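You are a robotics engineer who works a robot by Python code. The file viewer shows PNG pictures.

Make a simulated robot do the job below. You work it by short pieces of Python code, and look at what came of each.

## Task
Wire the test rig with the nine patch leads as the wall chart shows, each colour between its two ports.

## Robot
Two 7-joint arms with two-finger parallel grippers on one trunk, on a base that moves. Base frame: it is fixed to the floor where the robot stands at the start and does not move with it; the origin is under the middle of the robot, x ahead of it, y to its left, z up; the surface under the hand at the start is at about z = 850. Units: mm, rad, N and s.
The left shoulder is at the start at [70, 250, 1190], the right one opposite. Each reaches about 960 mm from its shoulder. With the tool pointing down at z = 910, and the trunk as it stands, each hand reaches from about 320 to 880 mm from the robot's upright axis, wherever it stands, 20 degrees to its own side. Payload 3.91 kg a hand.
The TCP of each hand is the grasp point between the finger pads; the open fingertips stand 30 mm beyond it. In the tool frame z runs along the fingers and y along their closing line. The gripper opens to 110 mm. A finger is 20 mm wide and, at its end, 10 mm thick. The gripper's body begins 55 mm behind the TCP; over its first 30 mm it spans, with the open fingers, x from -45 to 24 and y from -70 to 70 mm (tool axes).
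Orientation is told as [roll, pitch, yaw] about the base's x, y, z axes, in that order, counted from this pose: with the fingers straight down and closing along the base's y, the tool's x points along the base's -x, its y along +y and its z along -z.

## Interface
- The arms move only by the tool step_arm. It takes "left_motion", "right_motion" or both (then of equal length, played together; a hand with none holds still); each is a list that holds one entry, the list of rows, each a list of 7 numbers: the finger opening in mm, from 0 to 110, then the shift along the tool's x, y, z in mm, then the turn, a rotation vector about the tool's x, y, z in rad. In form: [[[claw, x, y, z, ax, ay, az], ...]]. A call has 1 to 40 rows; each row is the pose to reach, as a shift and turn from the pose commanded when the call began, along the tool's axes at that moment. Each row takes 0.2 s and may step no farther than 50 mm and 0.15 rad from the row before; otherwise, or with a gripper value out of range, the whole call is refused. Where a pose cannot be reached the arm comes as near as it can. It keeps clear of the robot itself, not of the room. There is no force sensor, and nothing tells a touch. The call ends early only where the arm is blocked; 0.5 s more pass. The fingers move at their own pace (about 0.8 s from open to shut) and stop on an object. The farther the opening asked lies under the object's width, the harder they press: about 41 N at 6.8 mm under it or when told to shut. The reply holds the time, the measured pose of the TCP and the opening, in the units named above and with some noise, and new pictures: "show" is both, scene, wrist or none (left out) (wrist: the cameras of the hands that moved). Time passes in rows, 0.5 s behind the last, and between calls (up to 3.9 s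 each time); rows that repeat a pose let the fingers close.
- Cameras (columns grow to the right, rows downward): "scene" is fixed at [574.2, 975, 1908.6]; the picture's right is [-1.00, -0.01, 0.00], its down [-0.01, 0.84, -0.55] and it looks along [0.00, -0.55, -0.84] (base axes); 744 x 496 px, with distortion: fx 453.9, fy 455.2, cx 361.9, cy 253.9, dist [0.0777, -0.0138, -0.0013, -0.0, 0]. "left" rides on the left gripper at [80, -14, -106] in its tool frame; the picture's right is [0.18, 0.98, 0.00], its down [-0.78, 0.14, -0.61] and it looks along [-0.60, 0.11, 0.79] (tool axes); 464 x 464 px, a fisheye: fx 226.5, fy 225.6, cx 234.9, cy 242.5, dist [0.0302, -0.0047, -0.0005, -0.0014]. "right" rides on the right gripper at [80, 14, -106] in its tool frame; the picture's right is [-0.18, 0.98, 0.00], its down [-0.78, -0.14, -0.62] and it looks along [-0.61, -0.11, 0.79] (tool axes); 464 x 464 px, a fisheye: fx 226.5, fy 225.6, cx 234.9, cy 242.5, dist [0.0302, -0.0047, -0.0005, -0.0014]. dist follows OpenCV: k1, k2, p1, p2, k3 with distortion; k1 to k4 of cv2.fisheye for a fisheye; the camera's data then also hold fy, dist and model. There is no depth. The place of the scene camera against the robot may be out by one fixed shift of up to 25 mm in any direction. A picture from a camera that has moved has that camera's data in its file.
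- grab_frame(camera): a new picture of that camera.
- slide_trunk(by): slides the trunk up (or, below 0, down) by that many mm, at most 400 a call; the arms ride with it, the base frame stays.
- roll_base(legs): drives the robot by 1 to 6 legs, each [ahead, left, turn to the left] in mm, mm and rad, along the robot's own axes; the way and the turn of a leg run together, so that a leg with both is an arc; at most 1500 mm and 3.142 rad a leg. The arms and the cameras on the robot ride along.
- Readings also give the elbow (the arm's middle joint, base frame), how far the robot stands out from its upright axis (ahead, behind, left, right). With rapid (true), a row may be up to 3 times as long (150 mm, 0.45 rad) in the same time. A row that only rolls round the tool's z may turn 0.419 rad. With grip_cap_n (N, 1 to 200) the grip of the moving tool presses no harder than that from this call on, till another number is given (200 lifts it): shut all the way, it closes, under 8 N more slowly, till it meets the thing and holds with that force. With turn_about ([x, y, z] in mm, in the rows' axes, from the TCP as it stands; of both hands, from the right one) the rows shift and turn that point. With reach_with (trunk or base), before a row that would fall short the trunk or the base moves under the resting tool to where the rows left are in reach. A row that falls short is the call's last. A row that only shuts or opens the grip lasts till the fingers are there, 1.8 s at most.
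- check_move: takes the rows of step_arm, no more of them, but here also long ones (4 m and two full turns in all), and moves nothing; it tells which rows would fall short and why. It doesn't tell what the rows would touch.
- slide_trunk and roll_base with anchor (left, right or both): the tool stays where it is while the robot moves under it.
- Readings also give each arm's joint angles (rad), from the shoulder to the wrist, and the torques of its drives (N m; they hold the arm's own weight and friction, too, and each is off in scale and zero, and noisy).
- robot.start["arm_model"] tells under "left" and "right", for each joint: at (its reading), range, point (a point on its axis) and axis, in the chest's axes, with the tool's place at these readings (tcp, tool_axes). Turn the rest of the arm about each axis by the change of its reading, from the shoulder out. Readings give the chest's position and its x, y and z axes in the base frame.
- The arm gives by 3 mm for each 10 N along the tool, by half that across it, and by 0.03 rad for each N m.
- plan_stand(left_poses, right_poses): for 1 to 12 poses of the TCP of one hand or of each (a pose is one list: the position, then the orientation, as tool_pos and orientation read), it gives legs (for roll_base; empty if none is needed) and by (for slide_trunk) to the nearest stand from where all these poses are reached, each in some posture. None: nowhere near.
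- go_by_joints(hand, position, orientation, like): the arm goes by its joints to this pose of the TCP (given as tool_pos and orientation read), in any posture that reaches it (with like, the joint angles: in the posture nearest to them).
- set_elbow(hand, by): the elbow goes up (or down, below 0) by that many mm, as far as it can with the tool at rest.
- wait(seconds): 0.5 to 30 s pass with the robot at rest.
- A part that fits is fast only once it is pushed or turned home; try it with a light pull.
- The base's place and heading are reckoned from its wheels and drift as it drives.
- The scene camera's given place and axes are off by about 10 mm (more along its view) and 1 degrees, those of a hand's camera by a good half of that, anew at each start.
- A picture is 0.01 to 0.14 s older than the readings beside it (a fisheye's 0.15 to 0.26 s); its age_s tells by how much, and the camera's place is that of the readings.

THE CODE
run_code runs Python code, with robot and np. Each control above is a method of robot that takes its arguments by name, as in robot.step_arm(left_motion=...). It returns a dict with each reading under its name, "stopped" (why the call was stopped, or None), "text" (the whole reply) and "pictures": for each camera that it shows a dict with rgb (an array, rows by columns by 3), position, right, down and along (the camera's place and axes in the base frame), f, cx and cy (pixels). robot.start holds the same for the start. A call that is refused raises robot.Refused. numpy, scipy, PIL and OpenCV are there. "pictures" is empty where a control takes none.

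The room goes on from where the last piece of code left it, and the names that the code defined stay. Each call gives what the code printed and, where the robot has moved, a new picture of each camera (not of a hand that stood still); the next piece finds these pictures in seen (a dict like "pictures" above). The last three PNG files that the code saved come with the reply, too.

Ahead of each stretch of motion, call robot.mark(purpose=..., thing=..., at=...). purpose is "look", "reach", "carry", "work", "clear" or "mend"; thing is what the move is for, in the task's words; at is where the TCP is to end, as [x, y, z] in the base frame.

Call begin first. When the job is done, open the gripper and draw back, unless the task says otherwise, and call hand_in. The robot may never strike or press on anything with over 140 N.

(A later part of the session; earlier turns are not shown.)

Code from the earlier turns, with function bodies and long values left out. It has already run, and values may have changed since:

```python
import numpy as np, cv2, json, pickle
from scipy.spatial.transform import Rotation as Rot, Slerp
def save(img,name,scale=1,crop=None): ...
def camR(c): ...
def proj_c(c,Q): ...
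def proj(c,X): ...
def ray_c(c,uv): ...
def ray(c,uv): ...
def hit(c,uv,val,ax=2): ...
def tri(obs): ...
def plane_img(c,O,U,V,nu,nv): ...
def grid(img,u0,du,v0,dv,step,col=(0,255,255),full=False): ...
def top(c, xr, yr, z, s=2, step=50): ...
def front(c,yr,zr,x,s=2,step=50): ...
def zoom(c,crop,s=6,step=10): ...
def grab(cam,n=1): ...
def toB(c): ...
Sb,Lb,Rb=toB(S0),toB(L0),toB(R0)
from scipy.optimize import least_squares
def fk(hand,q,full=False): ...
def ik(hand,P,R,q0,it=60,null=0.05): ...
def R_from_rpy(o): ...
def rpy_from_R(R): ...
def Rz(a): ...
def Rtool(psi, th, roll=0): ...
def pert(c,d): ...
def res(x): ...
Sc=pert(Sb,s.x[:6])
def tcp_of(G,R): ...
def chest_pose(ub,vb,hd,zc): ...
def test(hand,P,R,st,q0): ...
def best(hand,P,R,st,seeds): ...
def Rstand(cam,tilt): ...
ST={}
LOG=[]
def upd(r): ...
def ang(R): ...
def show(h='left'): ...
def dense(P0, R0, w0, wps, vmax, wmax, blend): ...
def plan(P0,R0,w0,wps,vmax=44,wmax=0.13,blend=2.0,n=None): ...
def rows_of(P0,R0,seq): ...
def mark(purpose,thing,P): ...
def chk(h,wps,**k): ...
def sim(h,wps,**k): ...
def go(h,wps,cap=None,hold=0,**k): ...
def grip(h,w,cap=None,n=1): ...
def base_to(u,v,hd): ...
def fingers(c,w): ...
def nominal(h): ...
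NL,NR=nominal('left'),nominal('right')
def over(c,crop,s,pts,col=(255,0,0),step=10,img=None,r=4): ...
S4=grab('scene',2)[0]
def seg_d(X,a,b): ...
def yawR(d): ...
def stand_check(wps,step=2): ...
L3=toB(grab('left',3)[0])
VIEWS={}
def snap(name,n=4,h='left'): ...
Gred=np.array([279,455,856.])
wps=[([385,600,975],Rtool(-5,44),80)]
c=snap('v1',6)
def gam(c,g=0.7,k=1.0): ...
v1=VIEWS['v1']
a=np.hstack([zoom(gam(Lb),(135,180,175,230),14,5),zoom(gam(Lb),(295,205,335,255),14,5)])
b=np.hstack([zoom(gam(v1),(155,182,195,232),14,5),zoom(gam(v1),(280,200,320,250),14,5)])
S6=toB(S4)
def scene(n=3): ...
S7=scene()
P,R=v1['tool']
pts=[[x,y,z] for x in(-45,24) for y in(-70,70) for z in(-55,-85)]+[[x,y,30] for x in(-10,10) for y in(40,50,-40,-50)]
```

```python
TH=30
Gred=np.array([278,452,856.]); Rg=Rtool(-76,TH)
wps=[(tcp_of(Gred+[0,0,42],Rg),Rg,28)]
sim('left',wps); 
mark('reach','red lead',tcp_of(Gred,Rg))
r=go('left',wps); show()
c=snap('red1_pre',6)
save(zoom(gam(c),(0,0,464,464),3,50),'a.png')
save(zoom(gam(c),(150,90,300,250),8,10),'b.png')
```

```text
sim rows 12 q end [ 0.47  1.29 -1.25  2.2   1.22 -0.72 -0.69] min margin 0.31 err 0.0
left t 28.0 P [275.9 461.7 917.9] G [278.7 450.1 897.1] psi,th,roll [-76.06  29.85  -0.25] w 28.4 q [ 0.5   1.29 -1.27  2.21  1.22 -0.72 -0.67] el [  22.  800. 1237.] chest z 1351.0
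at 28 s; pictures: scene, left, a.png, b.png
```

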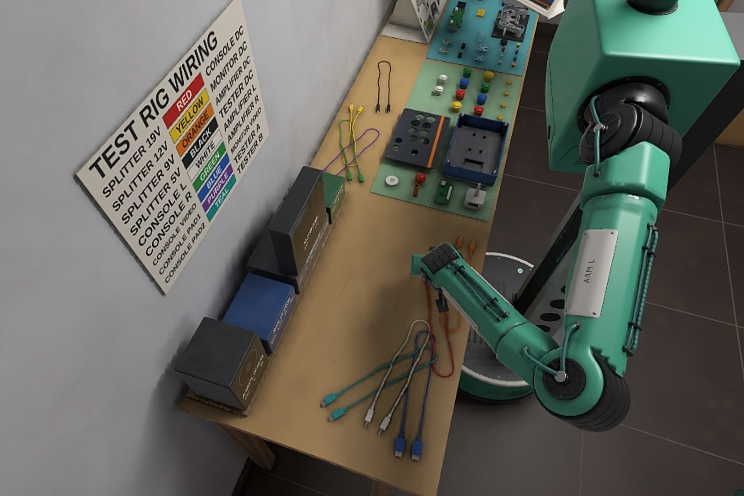

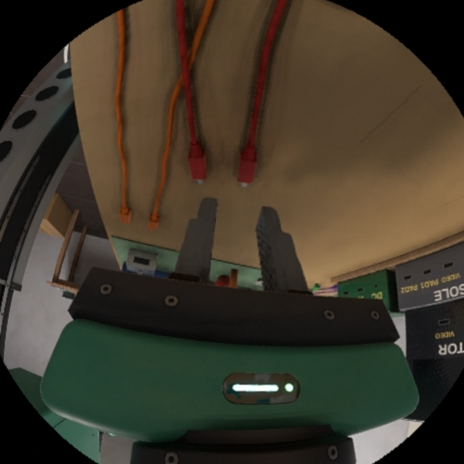

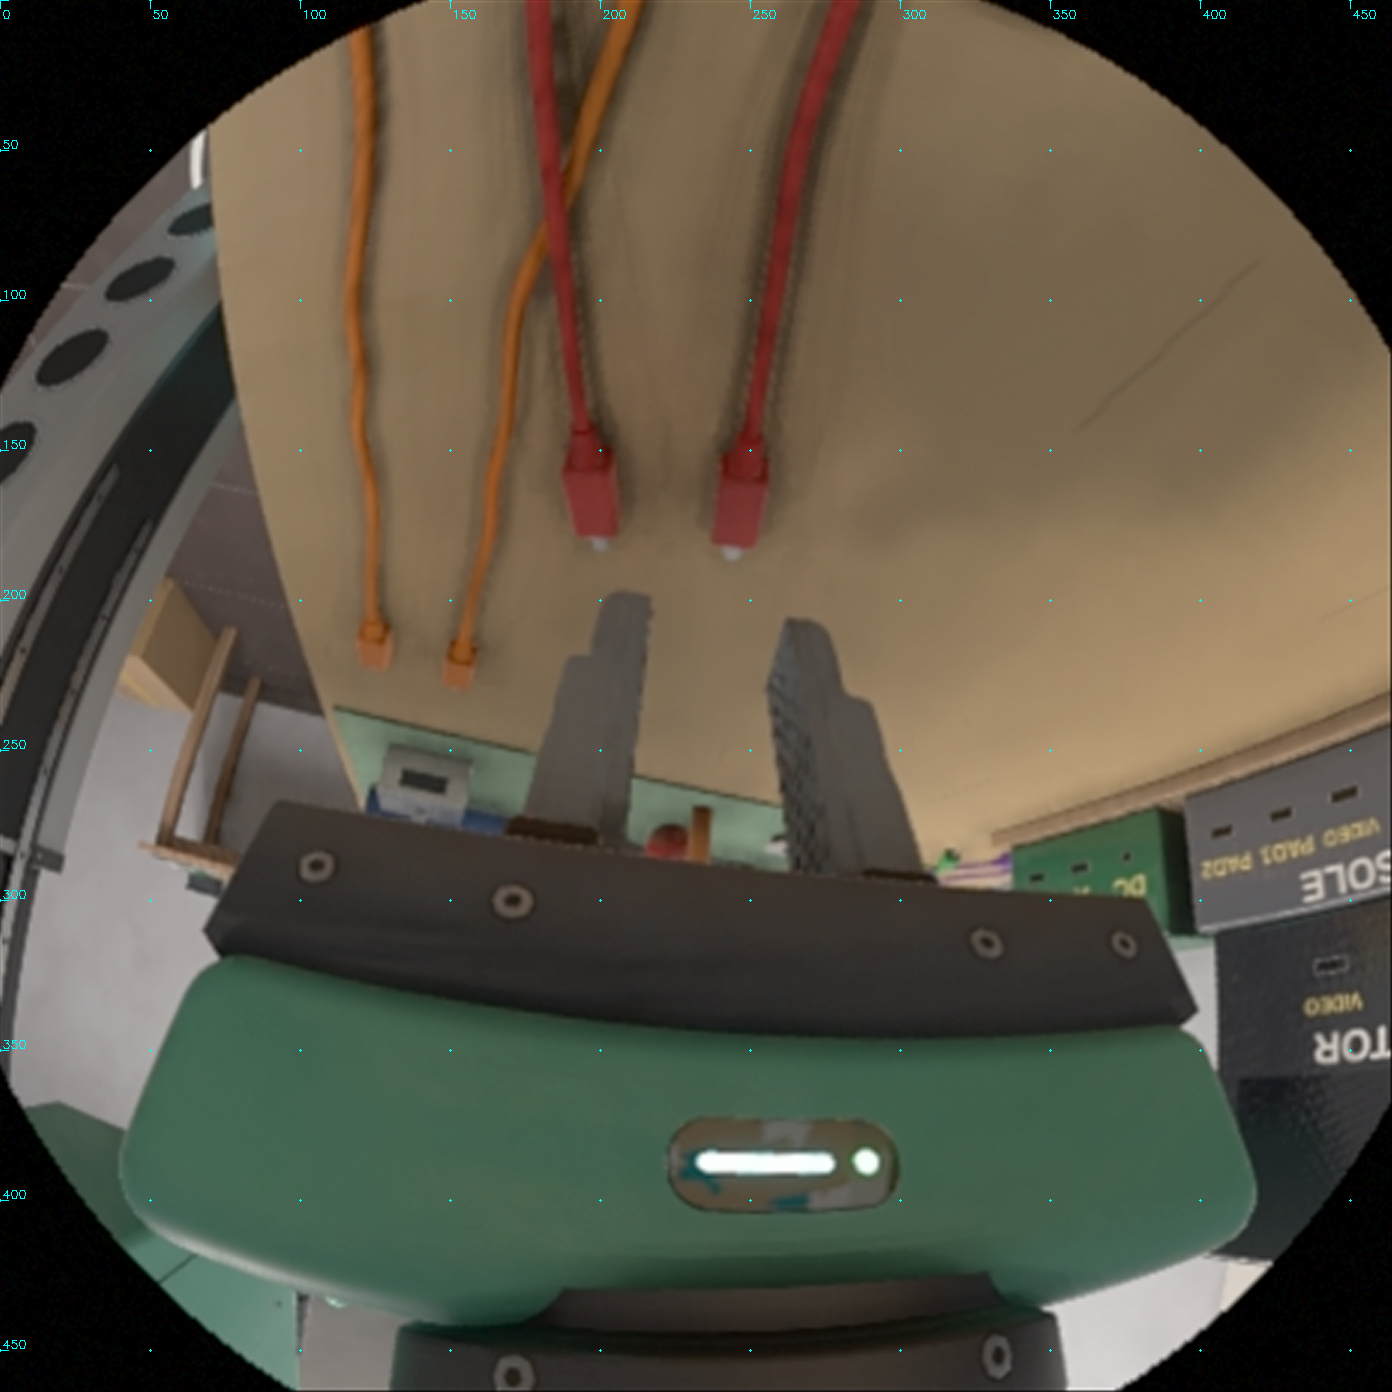

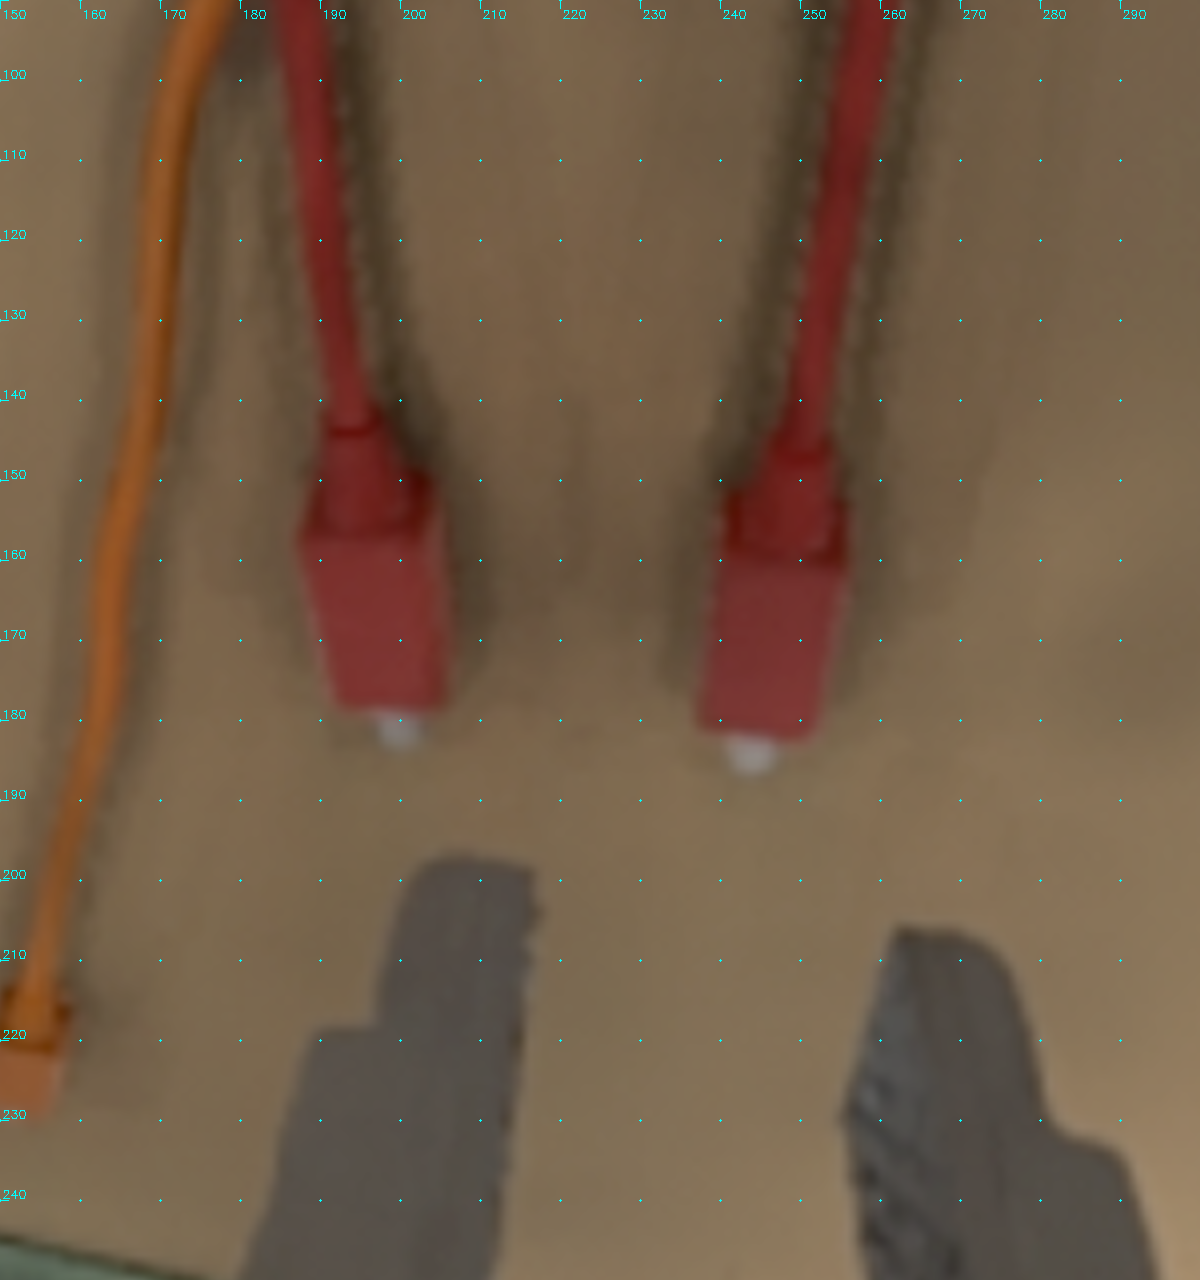

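```python
lib4=r'''
PV={'ampDC':901,'ampL':865,'ampR':829,'19V':764,'12V':728,'9V':692,'5V':656,'conDC':594,'conL':558,'conR':522,'conV':486,'PAD1':450,'PAD2':414,'tDC':350,'tA':314,'tB':278,'monDC':540,'monV':468}
def mean_R(Rs): return Rot.from_matrix(np.array(Rs)).mean().as_matrix()
def tool_fused(c,N=None):
    N=NL if N is None else N
    Rc=camR(c)@camR(N).T; Pc=c['position']-Rc@N['position']
    if 'tool' not in c: return Pc,Rc
    P,R=c['tool']; Rm=mean_R([R,Rc])
    return (P+c['position']-Rm@N['position'])/2,Rm
def cam_at(c,P,R,M):
    c=dict(c); c['position']=P+R@M['position']
    for k in('right','down','along'): c[k]=R@M[k]
    return c
def blob(c,uv,r=3.0):
    g=c['rgb'].astype(float).mean(2); uv=np.array(uv,float)
    for i in range(8):
        x0,y0=np.round(uv).astype(int); k=int(r*2)+1
        yy,xx=np.mgrid[y0-k:y0+k+1,x0-k:x0+k+1]; p=g[y0-k:y0+k+1,x0-k:x0+k+1]
        d=np.hypot(xx-uv[0],yy-uv[1]); bg=np.median(p[d<r*2]); 
        w=np.clip(bg-p,0,None)*np.clip(r*1.5-d,0,1); w=np.clip(w-0.15*w.max(),0,None)
        uv=np.array([(w*xx).sum(),(w*yy).sum()])/w.sum()
    return uv
'''
open('lib4.py','w').write(lib4); exec(lib4)
rp=VIEWS['red1_pre']
O={'v1':{},'red1_pre':{},'L3':{}}
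for n in ['19V','12V','9V','5V','conDC','conL','conR','PAD1','PAD2','tDC','tA','tB']:
    O['v1'][n]=blob(v1,proj(v1,[580,PV[n],885])[0],3.2 if n in('PAD1','PAD2','tA','tB') else 2.2)
for n,uv in {'tB':(345.5,292.5),'tA':(360,289),'tDC':(375.5,285.5),'PAD2':(407,277),'PAD1':(427,271),'conV':(448,264.5),'monV':(443.5,321.5)}.items(): O['red1_pre'][n]=blob(rp,uv,2 if n=='tDC' else 3.2)
print(O)
save(over(gam(v1),(40,160,260,260),7,list(O['v1'].values())),'a.png')
save(over(gam(rp),(320,220,464,340),10,list(O['red1_pre'].values())),'b.png')
save(np.hstack([zoom(gam(VIEWS['L3']),(30,25,135,175),6,10),zoom(gam(v1),(0,120,70,195),12,10)]),'c.png')
```

```text
{'v1': {'19V': array([336.60297845, 216.37801014]), '12V': array([316.87427973, 212.96407992]), '9V': array([295.27597601, 209.40325542]), '5V': array([272.99774557, 205.90660225]), 'conDC': array([233.05399688, 200.36564725]), 'conL': array([209.54015988, 197.3437381 ]), 'conR': array([186.32112476, 194.83010397]), 'PAD1': array([143.55852582, 190.84401765]), 'PAD2': array([123.99966074, 189.2850573 ]), 'tDC': array([ 92.69602273, 187.27367424]), 'tA': array([ 77.37789102, 186.54625637]), 'tB': array([ 63.18258034, 185.95714951])}, 'red1_pre': {'tB': array([345.52588667, 292.42397065]), 'tA': array([359.66228149, 289.17958191]), 'tDC': array([375.49073645, 285.42149143]), 'PAD2': array([407.07844069, 277.12045401]), 'PAD1': array([426.95264805, 271.32022103]), 'conV': array([447.81109723, 264.71965286]), 'monV': array([442.87539129, 321.63053458])}, 'L3': {}}
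at 28 s; pictures: a.png, b.png, c.png
```

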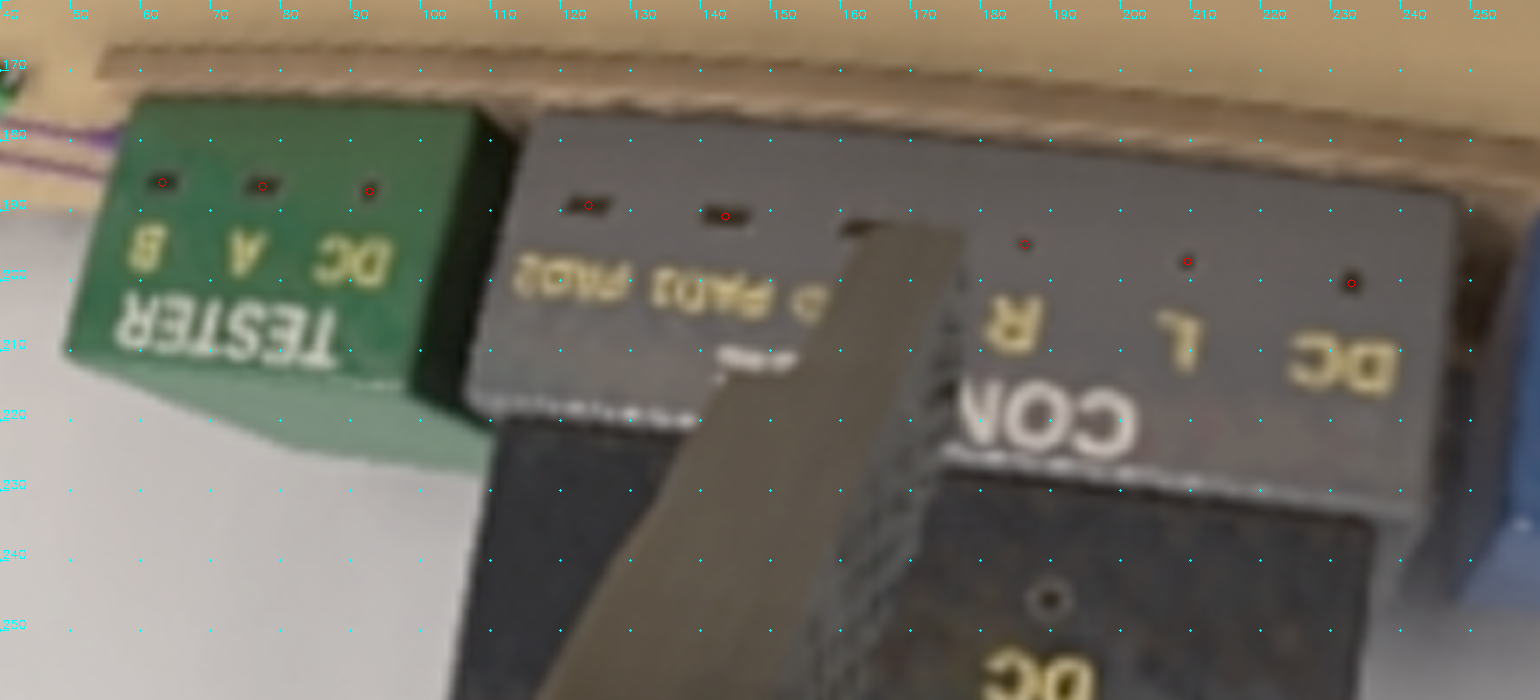

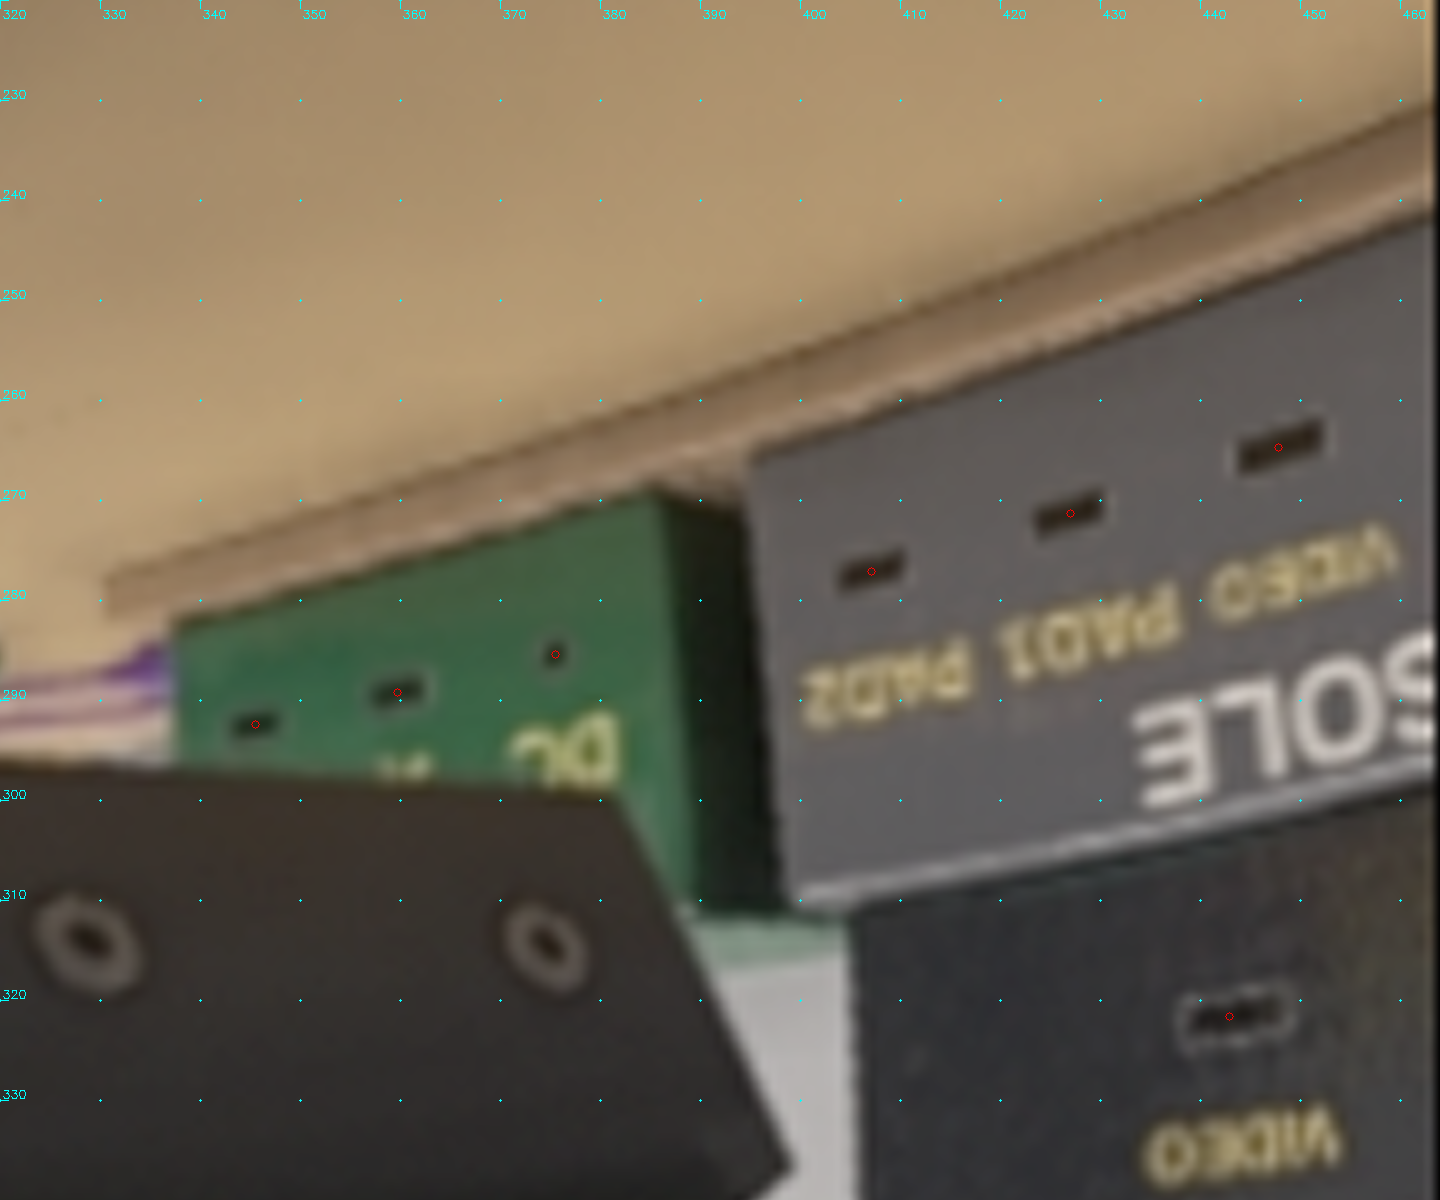

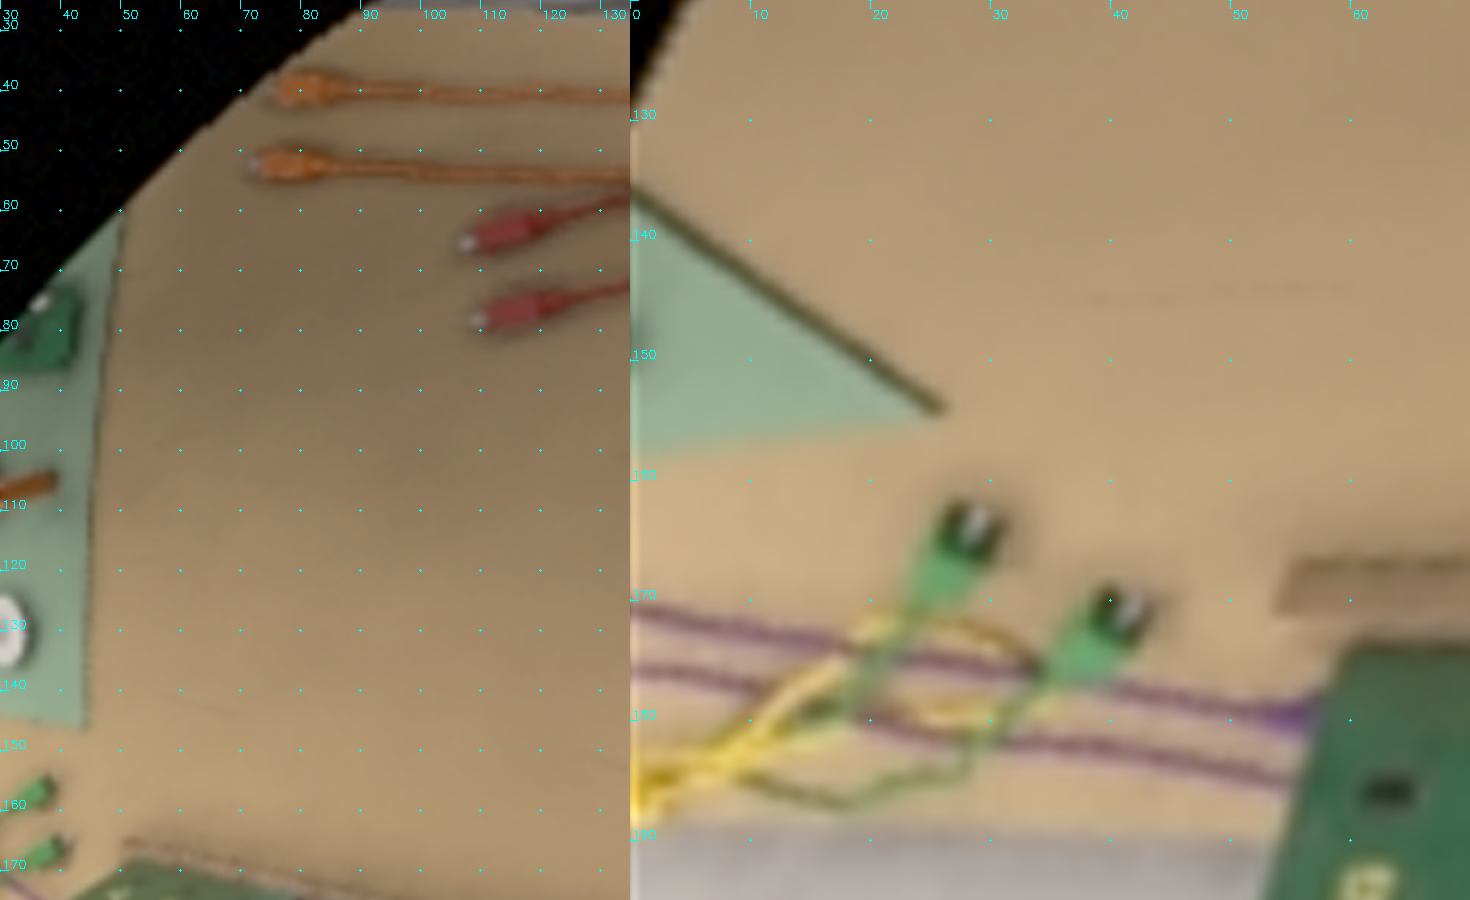

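```python
O['v1'].update({'board_b':(55.8,166.3),'matc':(26.2,154),'t_br':(59.5,173.8),'t_bl':(107.5,175.5),'c_br':(115.7,176),'teal1':(446.5,168),'monDC':(190,245.6),'g2':(27.3,165.3),'g1':(39.7,172.8)})
O['red1_pre'].update({'board_b':(330.5,277.8),'t_br':(337,282.3),'t_bl':(385,268.7),'c_br':(394.7,265.8),'r2':(246.7,166),'r1':(196.8,163.5),'o2':(153.5,221),'o1':(124.5,214.5)})
O['L3'].update({'board_b':(51,165),'matc':(44.5,146.5),'r2':(115.3,76.7),'r1':(113.8,63.6),'o2':(77.8,52.3),'o1':(79.3,39.8),'teal1':(241,159.5),'g2':(36,157.3),'g1':(37.5,167.2)})
FO=[(110.1,10,-1,(156.3,190.8)),(110.1,-10,-1,(156.2,215.3)),(110.1,10,1,(315.6,215.5)),(110.1,-10,1,(306.7,237)),
(79.8,10,-1,(177.8,192.7)),(79.8,10,1,(296.3,212.3)),(28.2,10,-1,(216.8,198.6)),(28.2,10,1,(262,205.7)),(28.2,-10,1,(255,229.3))]
HT={'board_b':0,'matc':1,'r2':5,'r1':5,'o2':5,'o1':5,'teal1':5,'g1':5,'g2':5}
PN=list(PV); BOX=[PN[0:3],PN[3:7],PN[7:13],PN[13:16]]
def mount(d):
    M=dict(NL); R=Rot.from_rotvec(d[3:6]).as_matrix(); M['position']=NL['position']+d[:3]
    for k in('right','down','along'): M[k]=R@NL[k]
    return M
def port_xyz(g,n):
    v=g['pv'][n]; return np.array([g['u0']+g['k']*(v-600)+(g['umon'] if n[:3]=='mon' else 0),v,g['zmon'] if n[:3]=='mon' else g['z0']])
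def BA(O,verbose=True,sig=None):
    vn=list(O); free=sorted({p for v in vn for p in O[v] if p not in PV})
    T0={v:tool_fused(VIEWS[v]) for v in vn}
    X0=[]
    for p in free:
        ob=[(VIEWS[v],O[v][p]) for v in vn if p in O[v]]
        X0.append(tri(ob)[0] if len(ob)>1 else hit(ob[0][0],ob[0][1],850+HT.get(p,0))[0])
    def unpack(x):
        g=dict(M=mount(x[:6]),dw=x[6],fx=x[7],u0=x[8],k=x[9],z0=x[10],zmon=x[11],umon=x[12],zt=x[13],pv=dict(zip(PN,x[14:32])))
        g['T']={v:(T0[v][0]+x[32+6*i:35+6*i],Rot.from_rotvec(x[35+6*i:38+6*i]).as_matrix()@T0[v][1]) for i,v in enumerate(vn)}
        g['X']=dict(zip(free,x[32+6*len(vn):].reshape(-1,3))); return g
    def res(x,det=False):
        g=unpack(x); r=[]; D={}
        for v in vn:
            c=cam_at(VIEWS[v],*g['T'][v],g['M']); ns=list(O[v])
            e=proj(c,[port_xyz(g,p) if p in PV else g['X'][p] for p in ns])-np.array([O[v][p] for p in ns])
            D[v]=dict(zip(ns,e.round(2).tolist())); r+=list((e/np.array([0.2 if p in PV else 0.6 for p in ns])[:,None]).ravel())
        e=proj(g['M'],[[np.sign(xx)*g['fx'],s*(w+g['dw'])/2,30] for w,xx,s,uv in FO])-np.array([f[3] for f in FO]); D['f']=e.round(2).tolist(); r+=list(e.ravel()/0.4)
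        r+=list(x[:3]/4)+list(x[3:6]/0.007)+[x[6]/2,(x[7]-10)/0.4,x[12]/3,(x[11]-962)/10]
        for i in range(len(vn)): r+=list(x[32+6*i:35+6*i]/0.55)+list(x[35+6*i:38+6*i]/0.001)
        for b in BOX: r+=[(g['pv'][a]-g['pv'][c_]-36)/0.3 for a,c_ in zip(b,b[1:])]
        r+=[(g['pv'][p]-PV[p])/20 for p in PN]
        r+=[(g['X'][p][2]-g['zt']-HT[p])/1.0 for p in free if p in HT]
        return D if det else np.array(r)
    x0=np.r_[np.zeros(7),10,580,0,885,962,0,850,[PV[p] for p in PN],np.zeros(6*len(vn)),np.array(X0).ravel()]
    s=least_squares(res,x0,loss='soft_l1',x_scale='jac'); g=unpack(s.x)
    sd=np.sqrt(np.diag(np.linalg.pinv(s.jac.T@s.jac)))
    if verbose:
        np.set_printoptions(suppress=True,linewidth=160)
        print('cost',s.cost,'\nx',s.x[:14].round(4),'\nsd',sd[:14].round(4)); print({k:round(float(v),1) for k,v in g['pv'].items()})
        print(s.x[32:32+6*len(vn)].reshape(-1,6).round(4))
        if verbose>1:
            for k,v in res(s.x,True).items(): print(k,v)
            print({k:v.round(1).tolist() for k,v in g['X'].items()})
    return g
G_=BA(O,2)
```

```text
cost 14.069033213770041 
x [ -2.2495  -2.2067   2.8399  -0.006    0.0005  -0.0031   1.6769   9.7509 583.215   -0.0071 884.6374 961.6097   0.6623 849.4885] 
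sd [0.4636 0.4898 0.6271 0.0022 0.0018 0.0022 0.4678 0.1435 1.4844 0.004  0.7418 0.6697 2.7279 1.1867]
{'ampDC': 901.0, 'ampL': 865.0, 'ampR': 829.0, '19V': 764.1, '12V': 728.2, '9V': 692.1, '5V': 656.1, 'conDC': 594.2, 'conL': 558.1, 'conR': 522.0, 'conV': 486.1, 'PAD1': 450.3, 'PAD2': 414.4, 'tDC': 350.4, 'tA': 314.5, 'tB': 278.5, 'monDC': 540.2, 'monV': 467.3}
[[ 0.3152  0.1538  0.0211 -0.0004 -0.0001  0.0001]
 [-0.2071 -0.4814  0.0496  0.      0.0002 -0.0004]
 [-0.0805  0.23   -0.0699  0.0004  0.0001  0.0002]]
v1 {'19V': [0.03, 0.03], '12V': [-0.14, -0.07], '9V': [0.1, -0.06], '5V': [0.0, -0.02], 'conDC': [-0.05, -0.02], 'conL': [-0.02, 0.11], 'conR': [0.16, 0.07], 'PAD1': [-0.02, 0.0], 'PAD2': [-0.06, 0.04], 'tDC': [0.07, 0.05], 'tA': [-0.08, -0.0], 'tB': [0.06, -0.0], 'board_b': [-0.73, 0.17], 'matc': [0.02, -0.13], 't_br': [-0.1, 0.05], 't_bl': [0.1, -0.06], 'c_br': [0.78, -0.3], 'teal1': [-0.28, -0.02], 'monDC': [0.01, -0.05], 'g2': [0.02, 0.19], 'g1': [-0.04, -0.26]}
red1_pre {'tB': [-0.08, -0.03], 'tA': [0.07, 0.0], 'tDC': [-0.05, -0.01], 'PAD2': [0.0, -0.04], 'PAD1': [-0.07, -0.0], 'conV': [0.03, -0.02], 'monV': [0.01, 0.05], 'board_b': [0.36, -0.34], 't_br': [0.08, -0.09], 't_bl': [-0.07, 0.09], 'c_br': [-0.4, 0.59], 'r2': [-0.02, 0.12], 'r1': [0.08, -0.04], 'o2': [-0.1, -0.1], 'o1': [-0.05, 0.28]}
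L3 {'board_b': [0.11, 0.08], 'matc': [-0.06, 0.08], 'r2': [0.35, 0.01], 'r1': [-0.16, -0.27], 'o2': [-0.1, 0.3], 'o1': [0.36, 0.04], 'teal1': [0.6, -0.28], 'g2': [0.01, -0.16], 'g1': [0.01, 0.22]}
f [[-0.3, -0.43], [-0.05, -0.18], [0.48, 0.36], [-0.01, 0.34], [0.3, 0.42], [0.54, -0.19], [0.06, -0.05], [-0.82, -0.03], [-0.43, -0.16]]
{'board_b': [574.8, 249.5, 849.5], 'c_br': [583.8, 393.5, 861.5], 'g1': [591.6, 188.4, 854.7], 'g2': [555.2, 183.9, 854.3], 'matc': [514.3, 222.7, 850.6], 'o1': [185.7, 317.0, 854.1], 'o2': [222.4, 321.0, 854.6], 'r1': [245.6, 442.0, 854.6], 'r2': [280.0, 456.5, 854.3], 't_bl': [594.8, 368.1, 857.2], 't_br': [592.2, 250.8, 857.6], 'teal1': [409.4, 833.7, 854.7]}
at 28 s; pictures: none, as the robot has not moved
```

```python
def calcam(name):
    c=VIEWS[name]; T=G_['T'][name] if name in G_['T'] else tool_fused(c)
    return cam_at(c,*T,G_['M'])
c=calcam('red1_pre')
ob=[((-1,-1,1),(239.6,159.6)),((-1,1,1),(256.0,161.0)),((1,-1,1),(236.7,181.2)),((1,1,1),(251.9,182.7)),((-1,-1,-1),(240.6,150.6)),((-1,1,-1),(255.8,152))]
def f(x):
    R=Rz(x[2]); return np.concatenate([proj(c,np.array([x[0],x[1],G_['zt']+x[5]/2])+R@(np.array(s)*x[3:6]/2))[0]-uv for s,uv in ob])
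s=least_squares(f,[280,456,-1.3,24,12,12]); print(s.x.round(2),np.degrees(s.x[2]),s.fun.round(2))
x=s.x
for L in(8,9,10,11,12,13):
    print(L,proj(c,np.array([x[0],x[1],G_['zt']+x[5]/2])+Rz(x[2])@[x[3]/2+L,0,2.7]))
save(zoom(gam(c,0.6),(225,135,270,195),20,5),'a.png')
```

```text
[280.38 454.92  -1.22  24.88  11.31   9.05] -70.01335202278284 [-0.18 -0.23 -0.23  0.23  0.45 -0.05 -0.29  0.04 -0.18 -0.2   0.44  0.21]
8 [[243.65801065 186.13311899]]
9 [[243.55099655 186.85576003]]
10 [[243.44490789 187.57213437]]
11 [[243.33973466 188.28230991]]
12 [[243.235467   188.98635385]]
13 [[243.13209513 189.68433267]]
at 28 s; pictures: a.png
```

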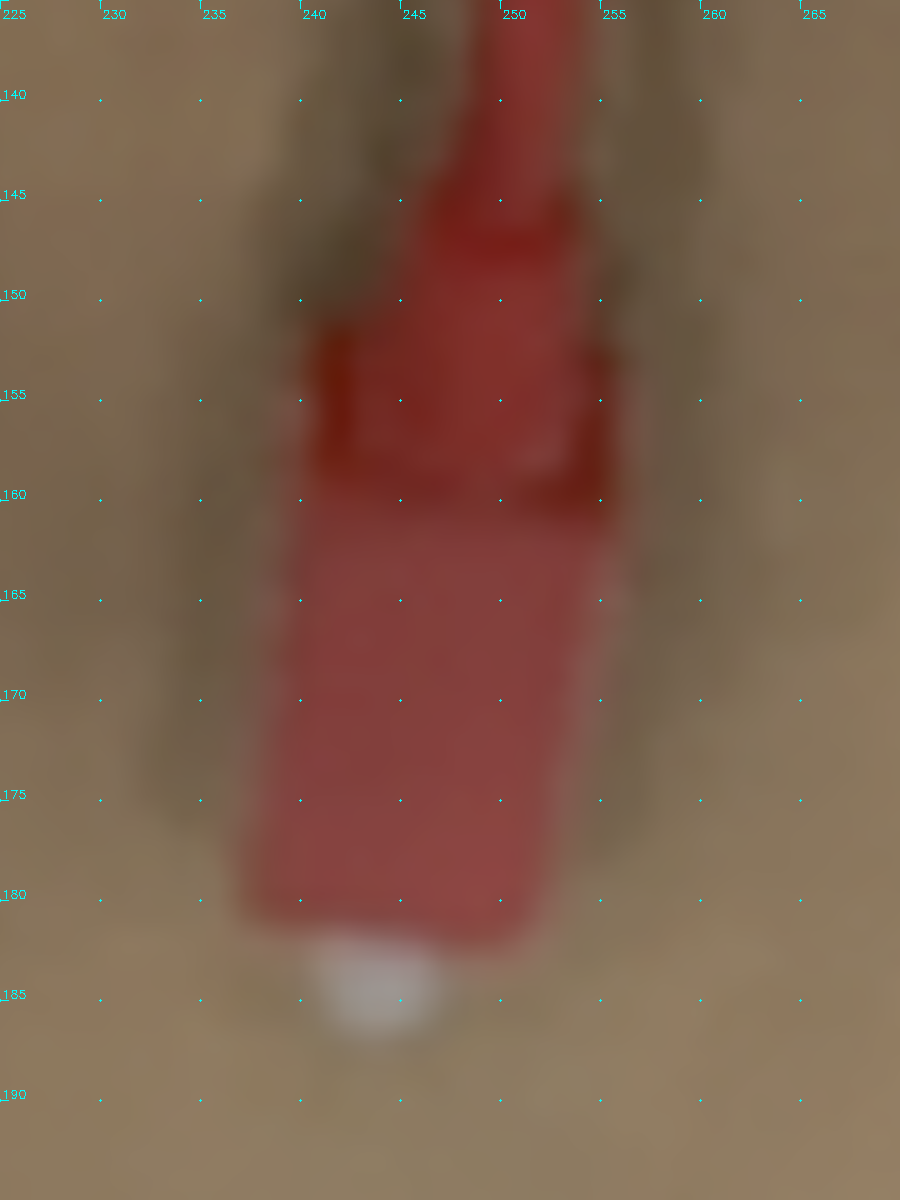

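```python
GO=30.
def dvec(psi): return np.array([np.cos(np.radians(psi)),np.sin(np.radians(psi)),0])
def Ftip(T): return T[0]+30*T[1][:,2]
def fuse(name):
    # best estimate of the present tool pose becomes the start of the next move
    T=G_['T'][name] if name in G_['T'] else tool_fused(VIEWS[name]); ST['left']['P'],ST['left']['R']=T[0].copy(),T[1].copy(); return T
ZT=849.5
def descend(name,thing,C,psi,w=27,press=1.3,back=2.0):
    Rg=Rtool(psi,TH); F=np.array([C[0],C[1],ZT+5-press])-back*dvec(psi)
    mark('reach',thing,tcp_of(F,Rg))
    go('left',[(tcp_of(F+[0,0,18],Rg),Rg,w,14),(tcp_of(F,Rg),Rg,w,7)]); show()
    c=snap(name+'_down',4); T=tool_fused(c); print('F cmd',F.round(2),'F meas',Ftip(T).round(2),ang(T[1]),ST['left']['tq'])
    return F
fuse('red1_pre')
F=descend('red1','red lead',(280.4,454.9),-70.3)
save(zoom(gam(VIEWS['red1_down']),(190,160,300,260),10,10),'a.png')
```

```text
left t 29.5 P [275.3 472.2 880.3] G [280.4 458.  854.4] psi,th,roll [-70.36  30.19   0.1 ] w 26.9 q [ 0.43  1.27 -1.29  2.14  1.12 -0.62 -0.58] el [  19.  797. 1227.] chest z 1351.0
F cmd [279.73 456.78 853.2 ] F meas [280.37 457.54 855.13] [-70.34  30.19   0.1 ] [ 5.15 13.78  4.46  4.36 -0.06  0.16  0.12]
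at 30 s; pictures: scene, left, a.png
```

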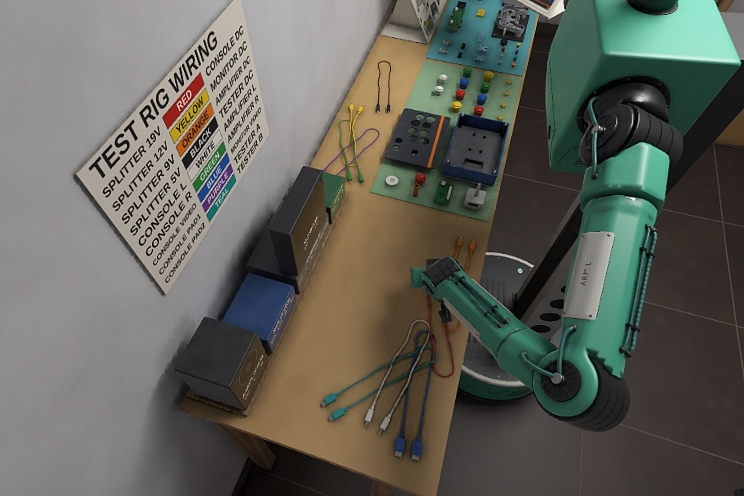

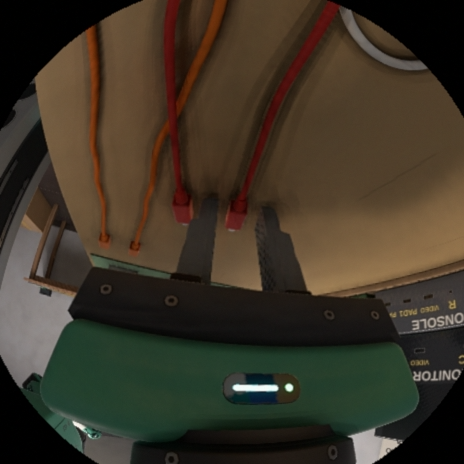

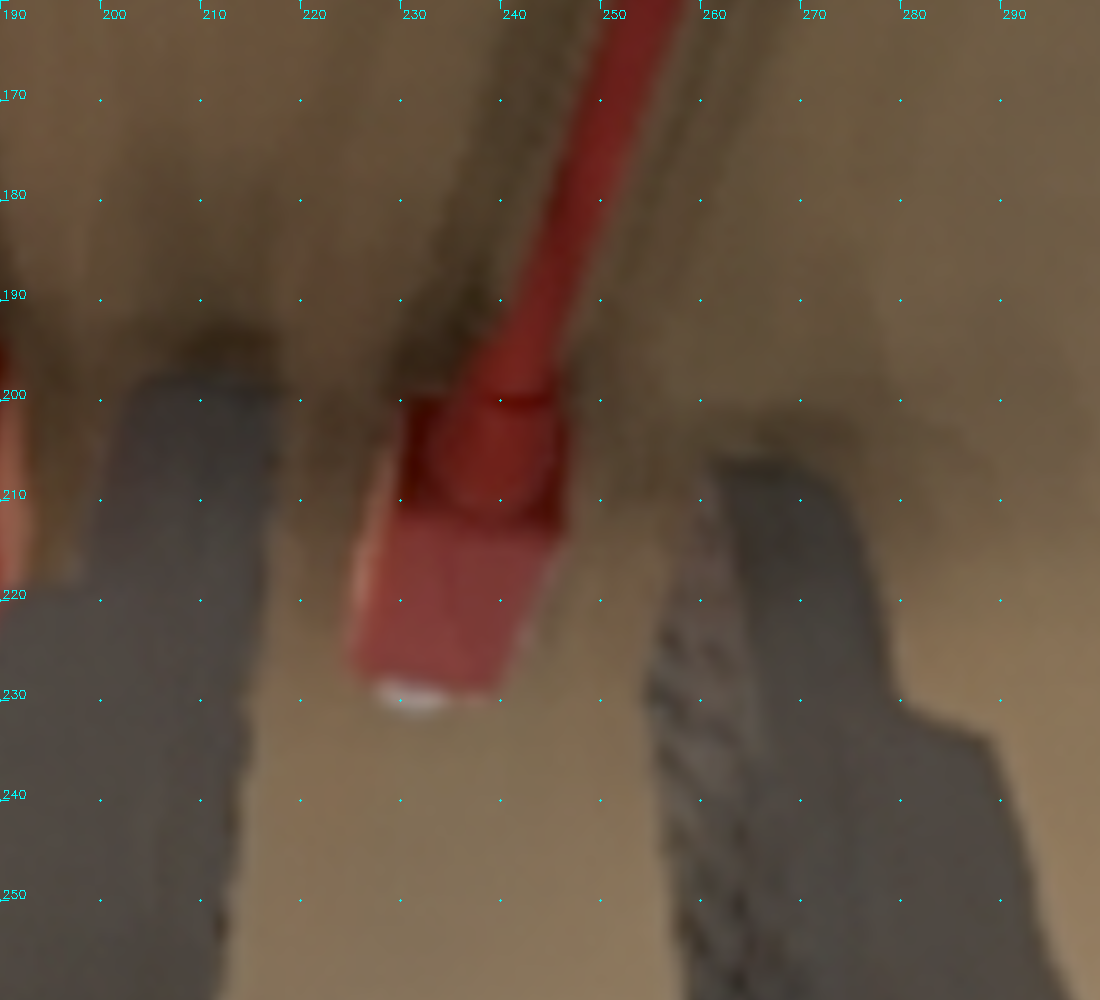

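```python
print([l['left_joint torques'] for l in LOG[-3:]])
grip('left',0); show(); print(ST['left']['tq'])
c=snap('red1_grip',6); T=tool_fused(c); print(Ftip(T).round(2),ang(T[1]))
save(zoom(gam(c,0.6),(210,180,270,245),16,5),'a.png')
```

```text
[[6.87, 17.8, 7.85, 4.57, -0.41, 0.42, 0.24], [7.58, 13.5, 6.4, 5.34, 0.26, 0.49, 0.13], [5.15, 13.78, 4.46, 4.36, -0.06, 0.16, 0.12]]
left t 30.1 P [275.2 472.6 880.3] G [280.2 458.4 854.4] psi,th,roll [-70.42  30.19  -0.  ] w 10.8 q [ 0.43  1.27 -1.29  2.14  1.13 -0.62 -0.59] el [  19.  797. 1227.] chest z 1351.0
[ 6.23 14.36  5.12  4.32 -0.2   0.16  0.19]
[280.17 457.88 855.13] [-70.37  30.19   0.03]
at 30 s; pictures: scene, left, a.png
```

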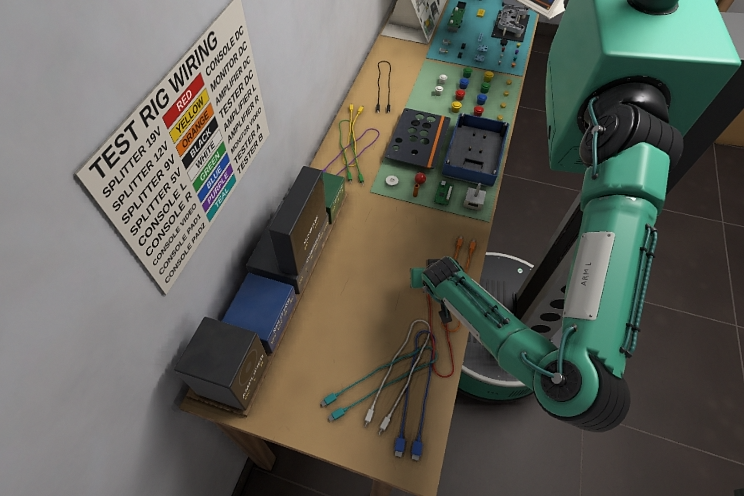

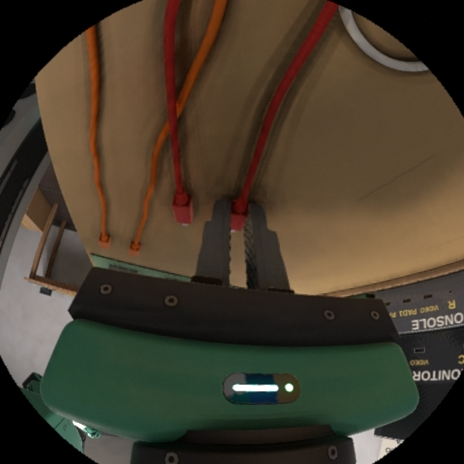

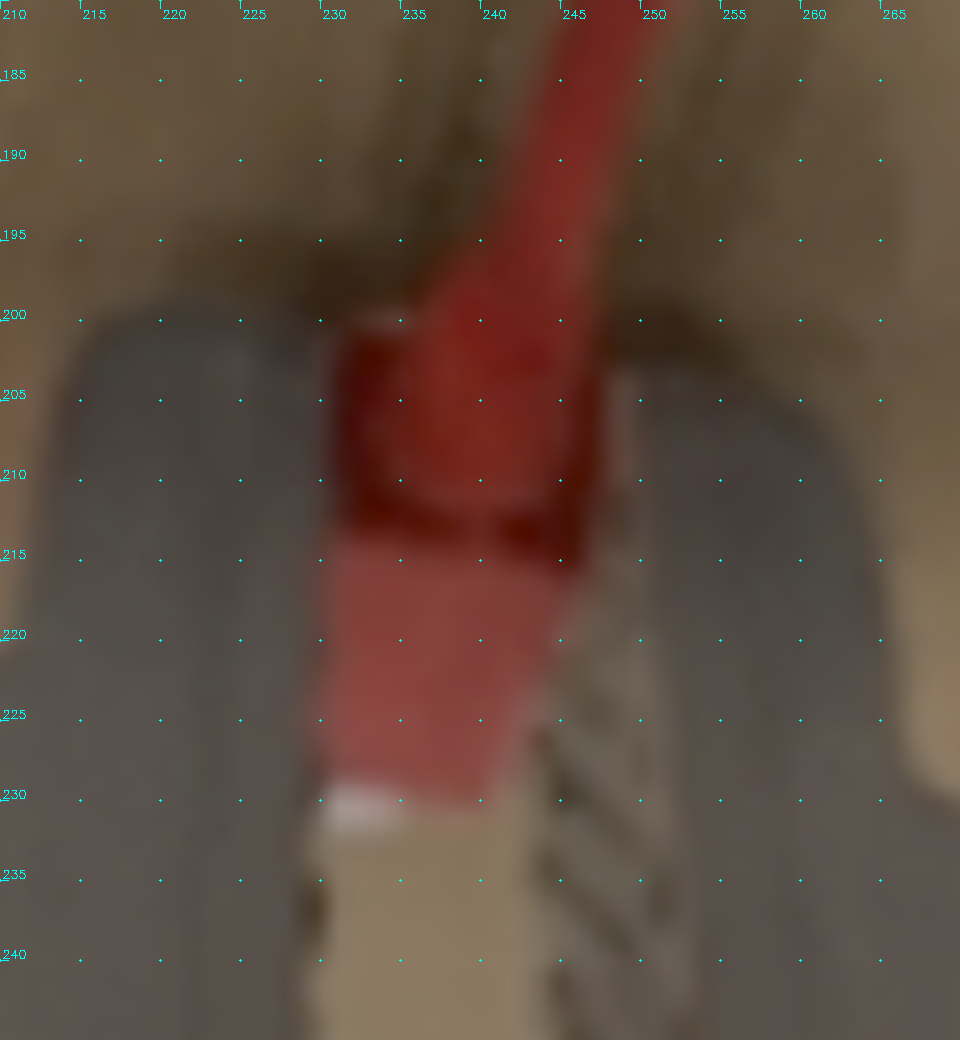

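```python
a=VIEWS['red1_down']; b=VIEWS['red1_grip']
def ch(c,k=0,lo=0,hi=130):
    c=dict(c); g=np.clip((c['rgb'][...,k].astype(float)-lo)/(hi-lo),0,1)*255; c['rgb']=np.dstack([g]*3).astype(np.uint8); return c
cr=(218,190,256,238)
save(np.vstack([np.hstack([zoom(gam(x,0.6,1.3),cr,16,5) for x in(a,b)]),np.hstack([zoom(ch(x,1,0,70),cr,16,5) for x in(a,b)])]),'a.png')
save(np.hstack([zoom(gam(x,0.6,1.3),(165,185,203,233),16,5) for x in(a,b)]),'b.png')
```

```text
at 30 s; pictures: a.png, b.png
```

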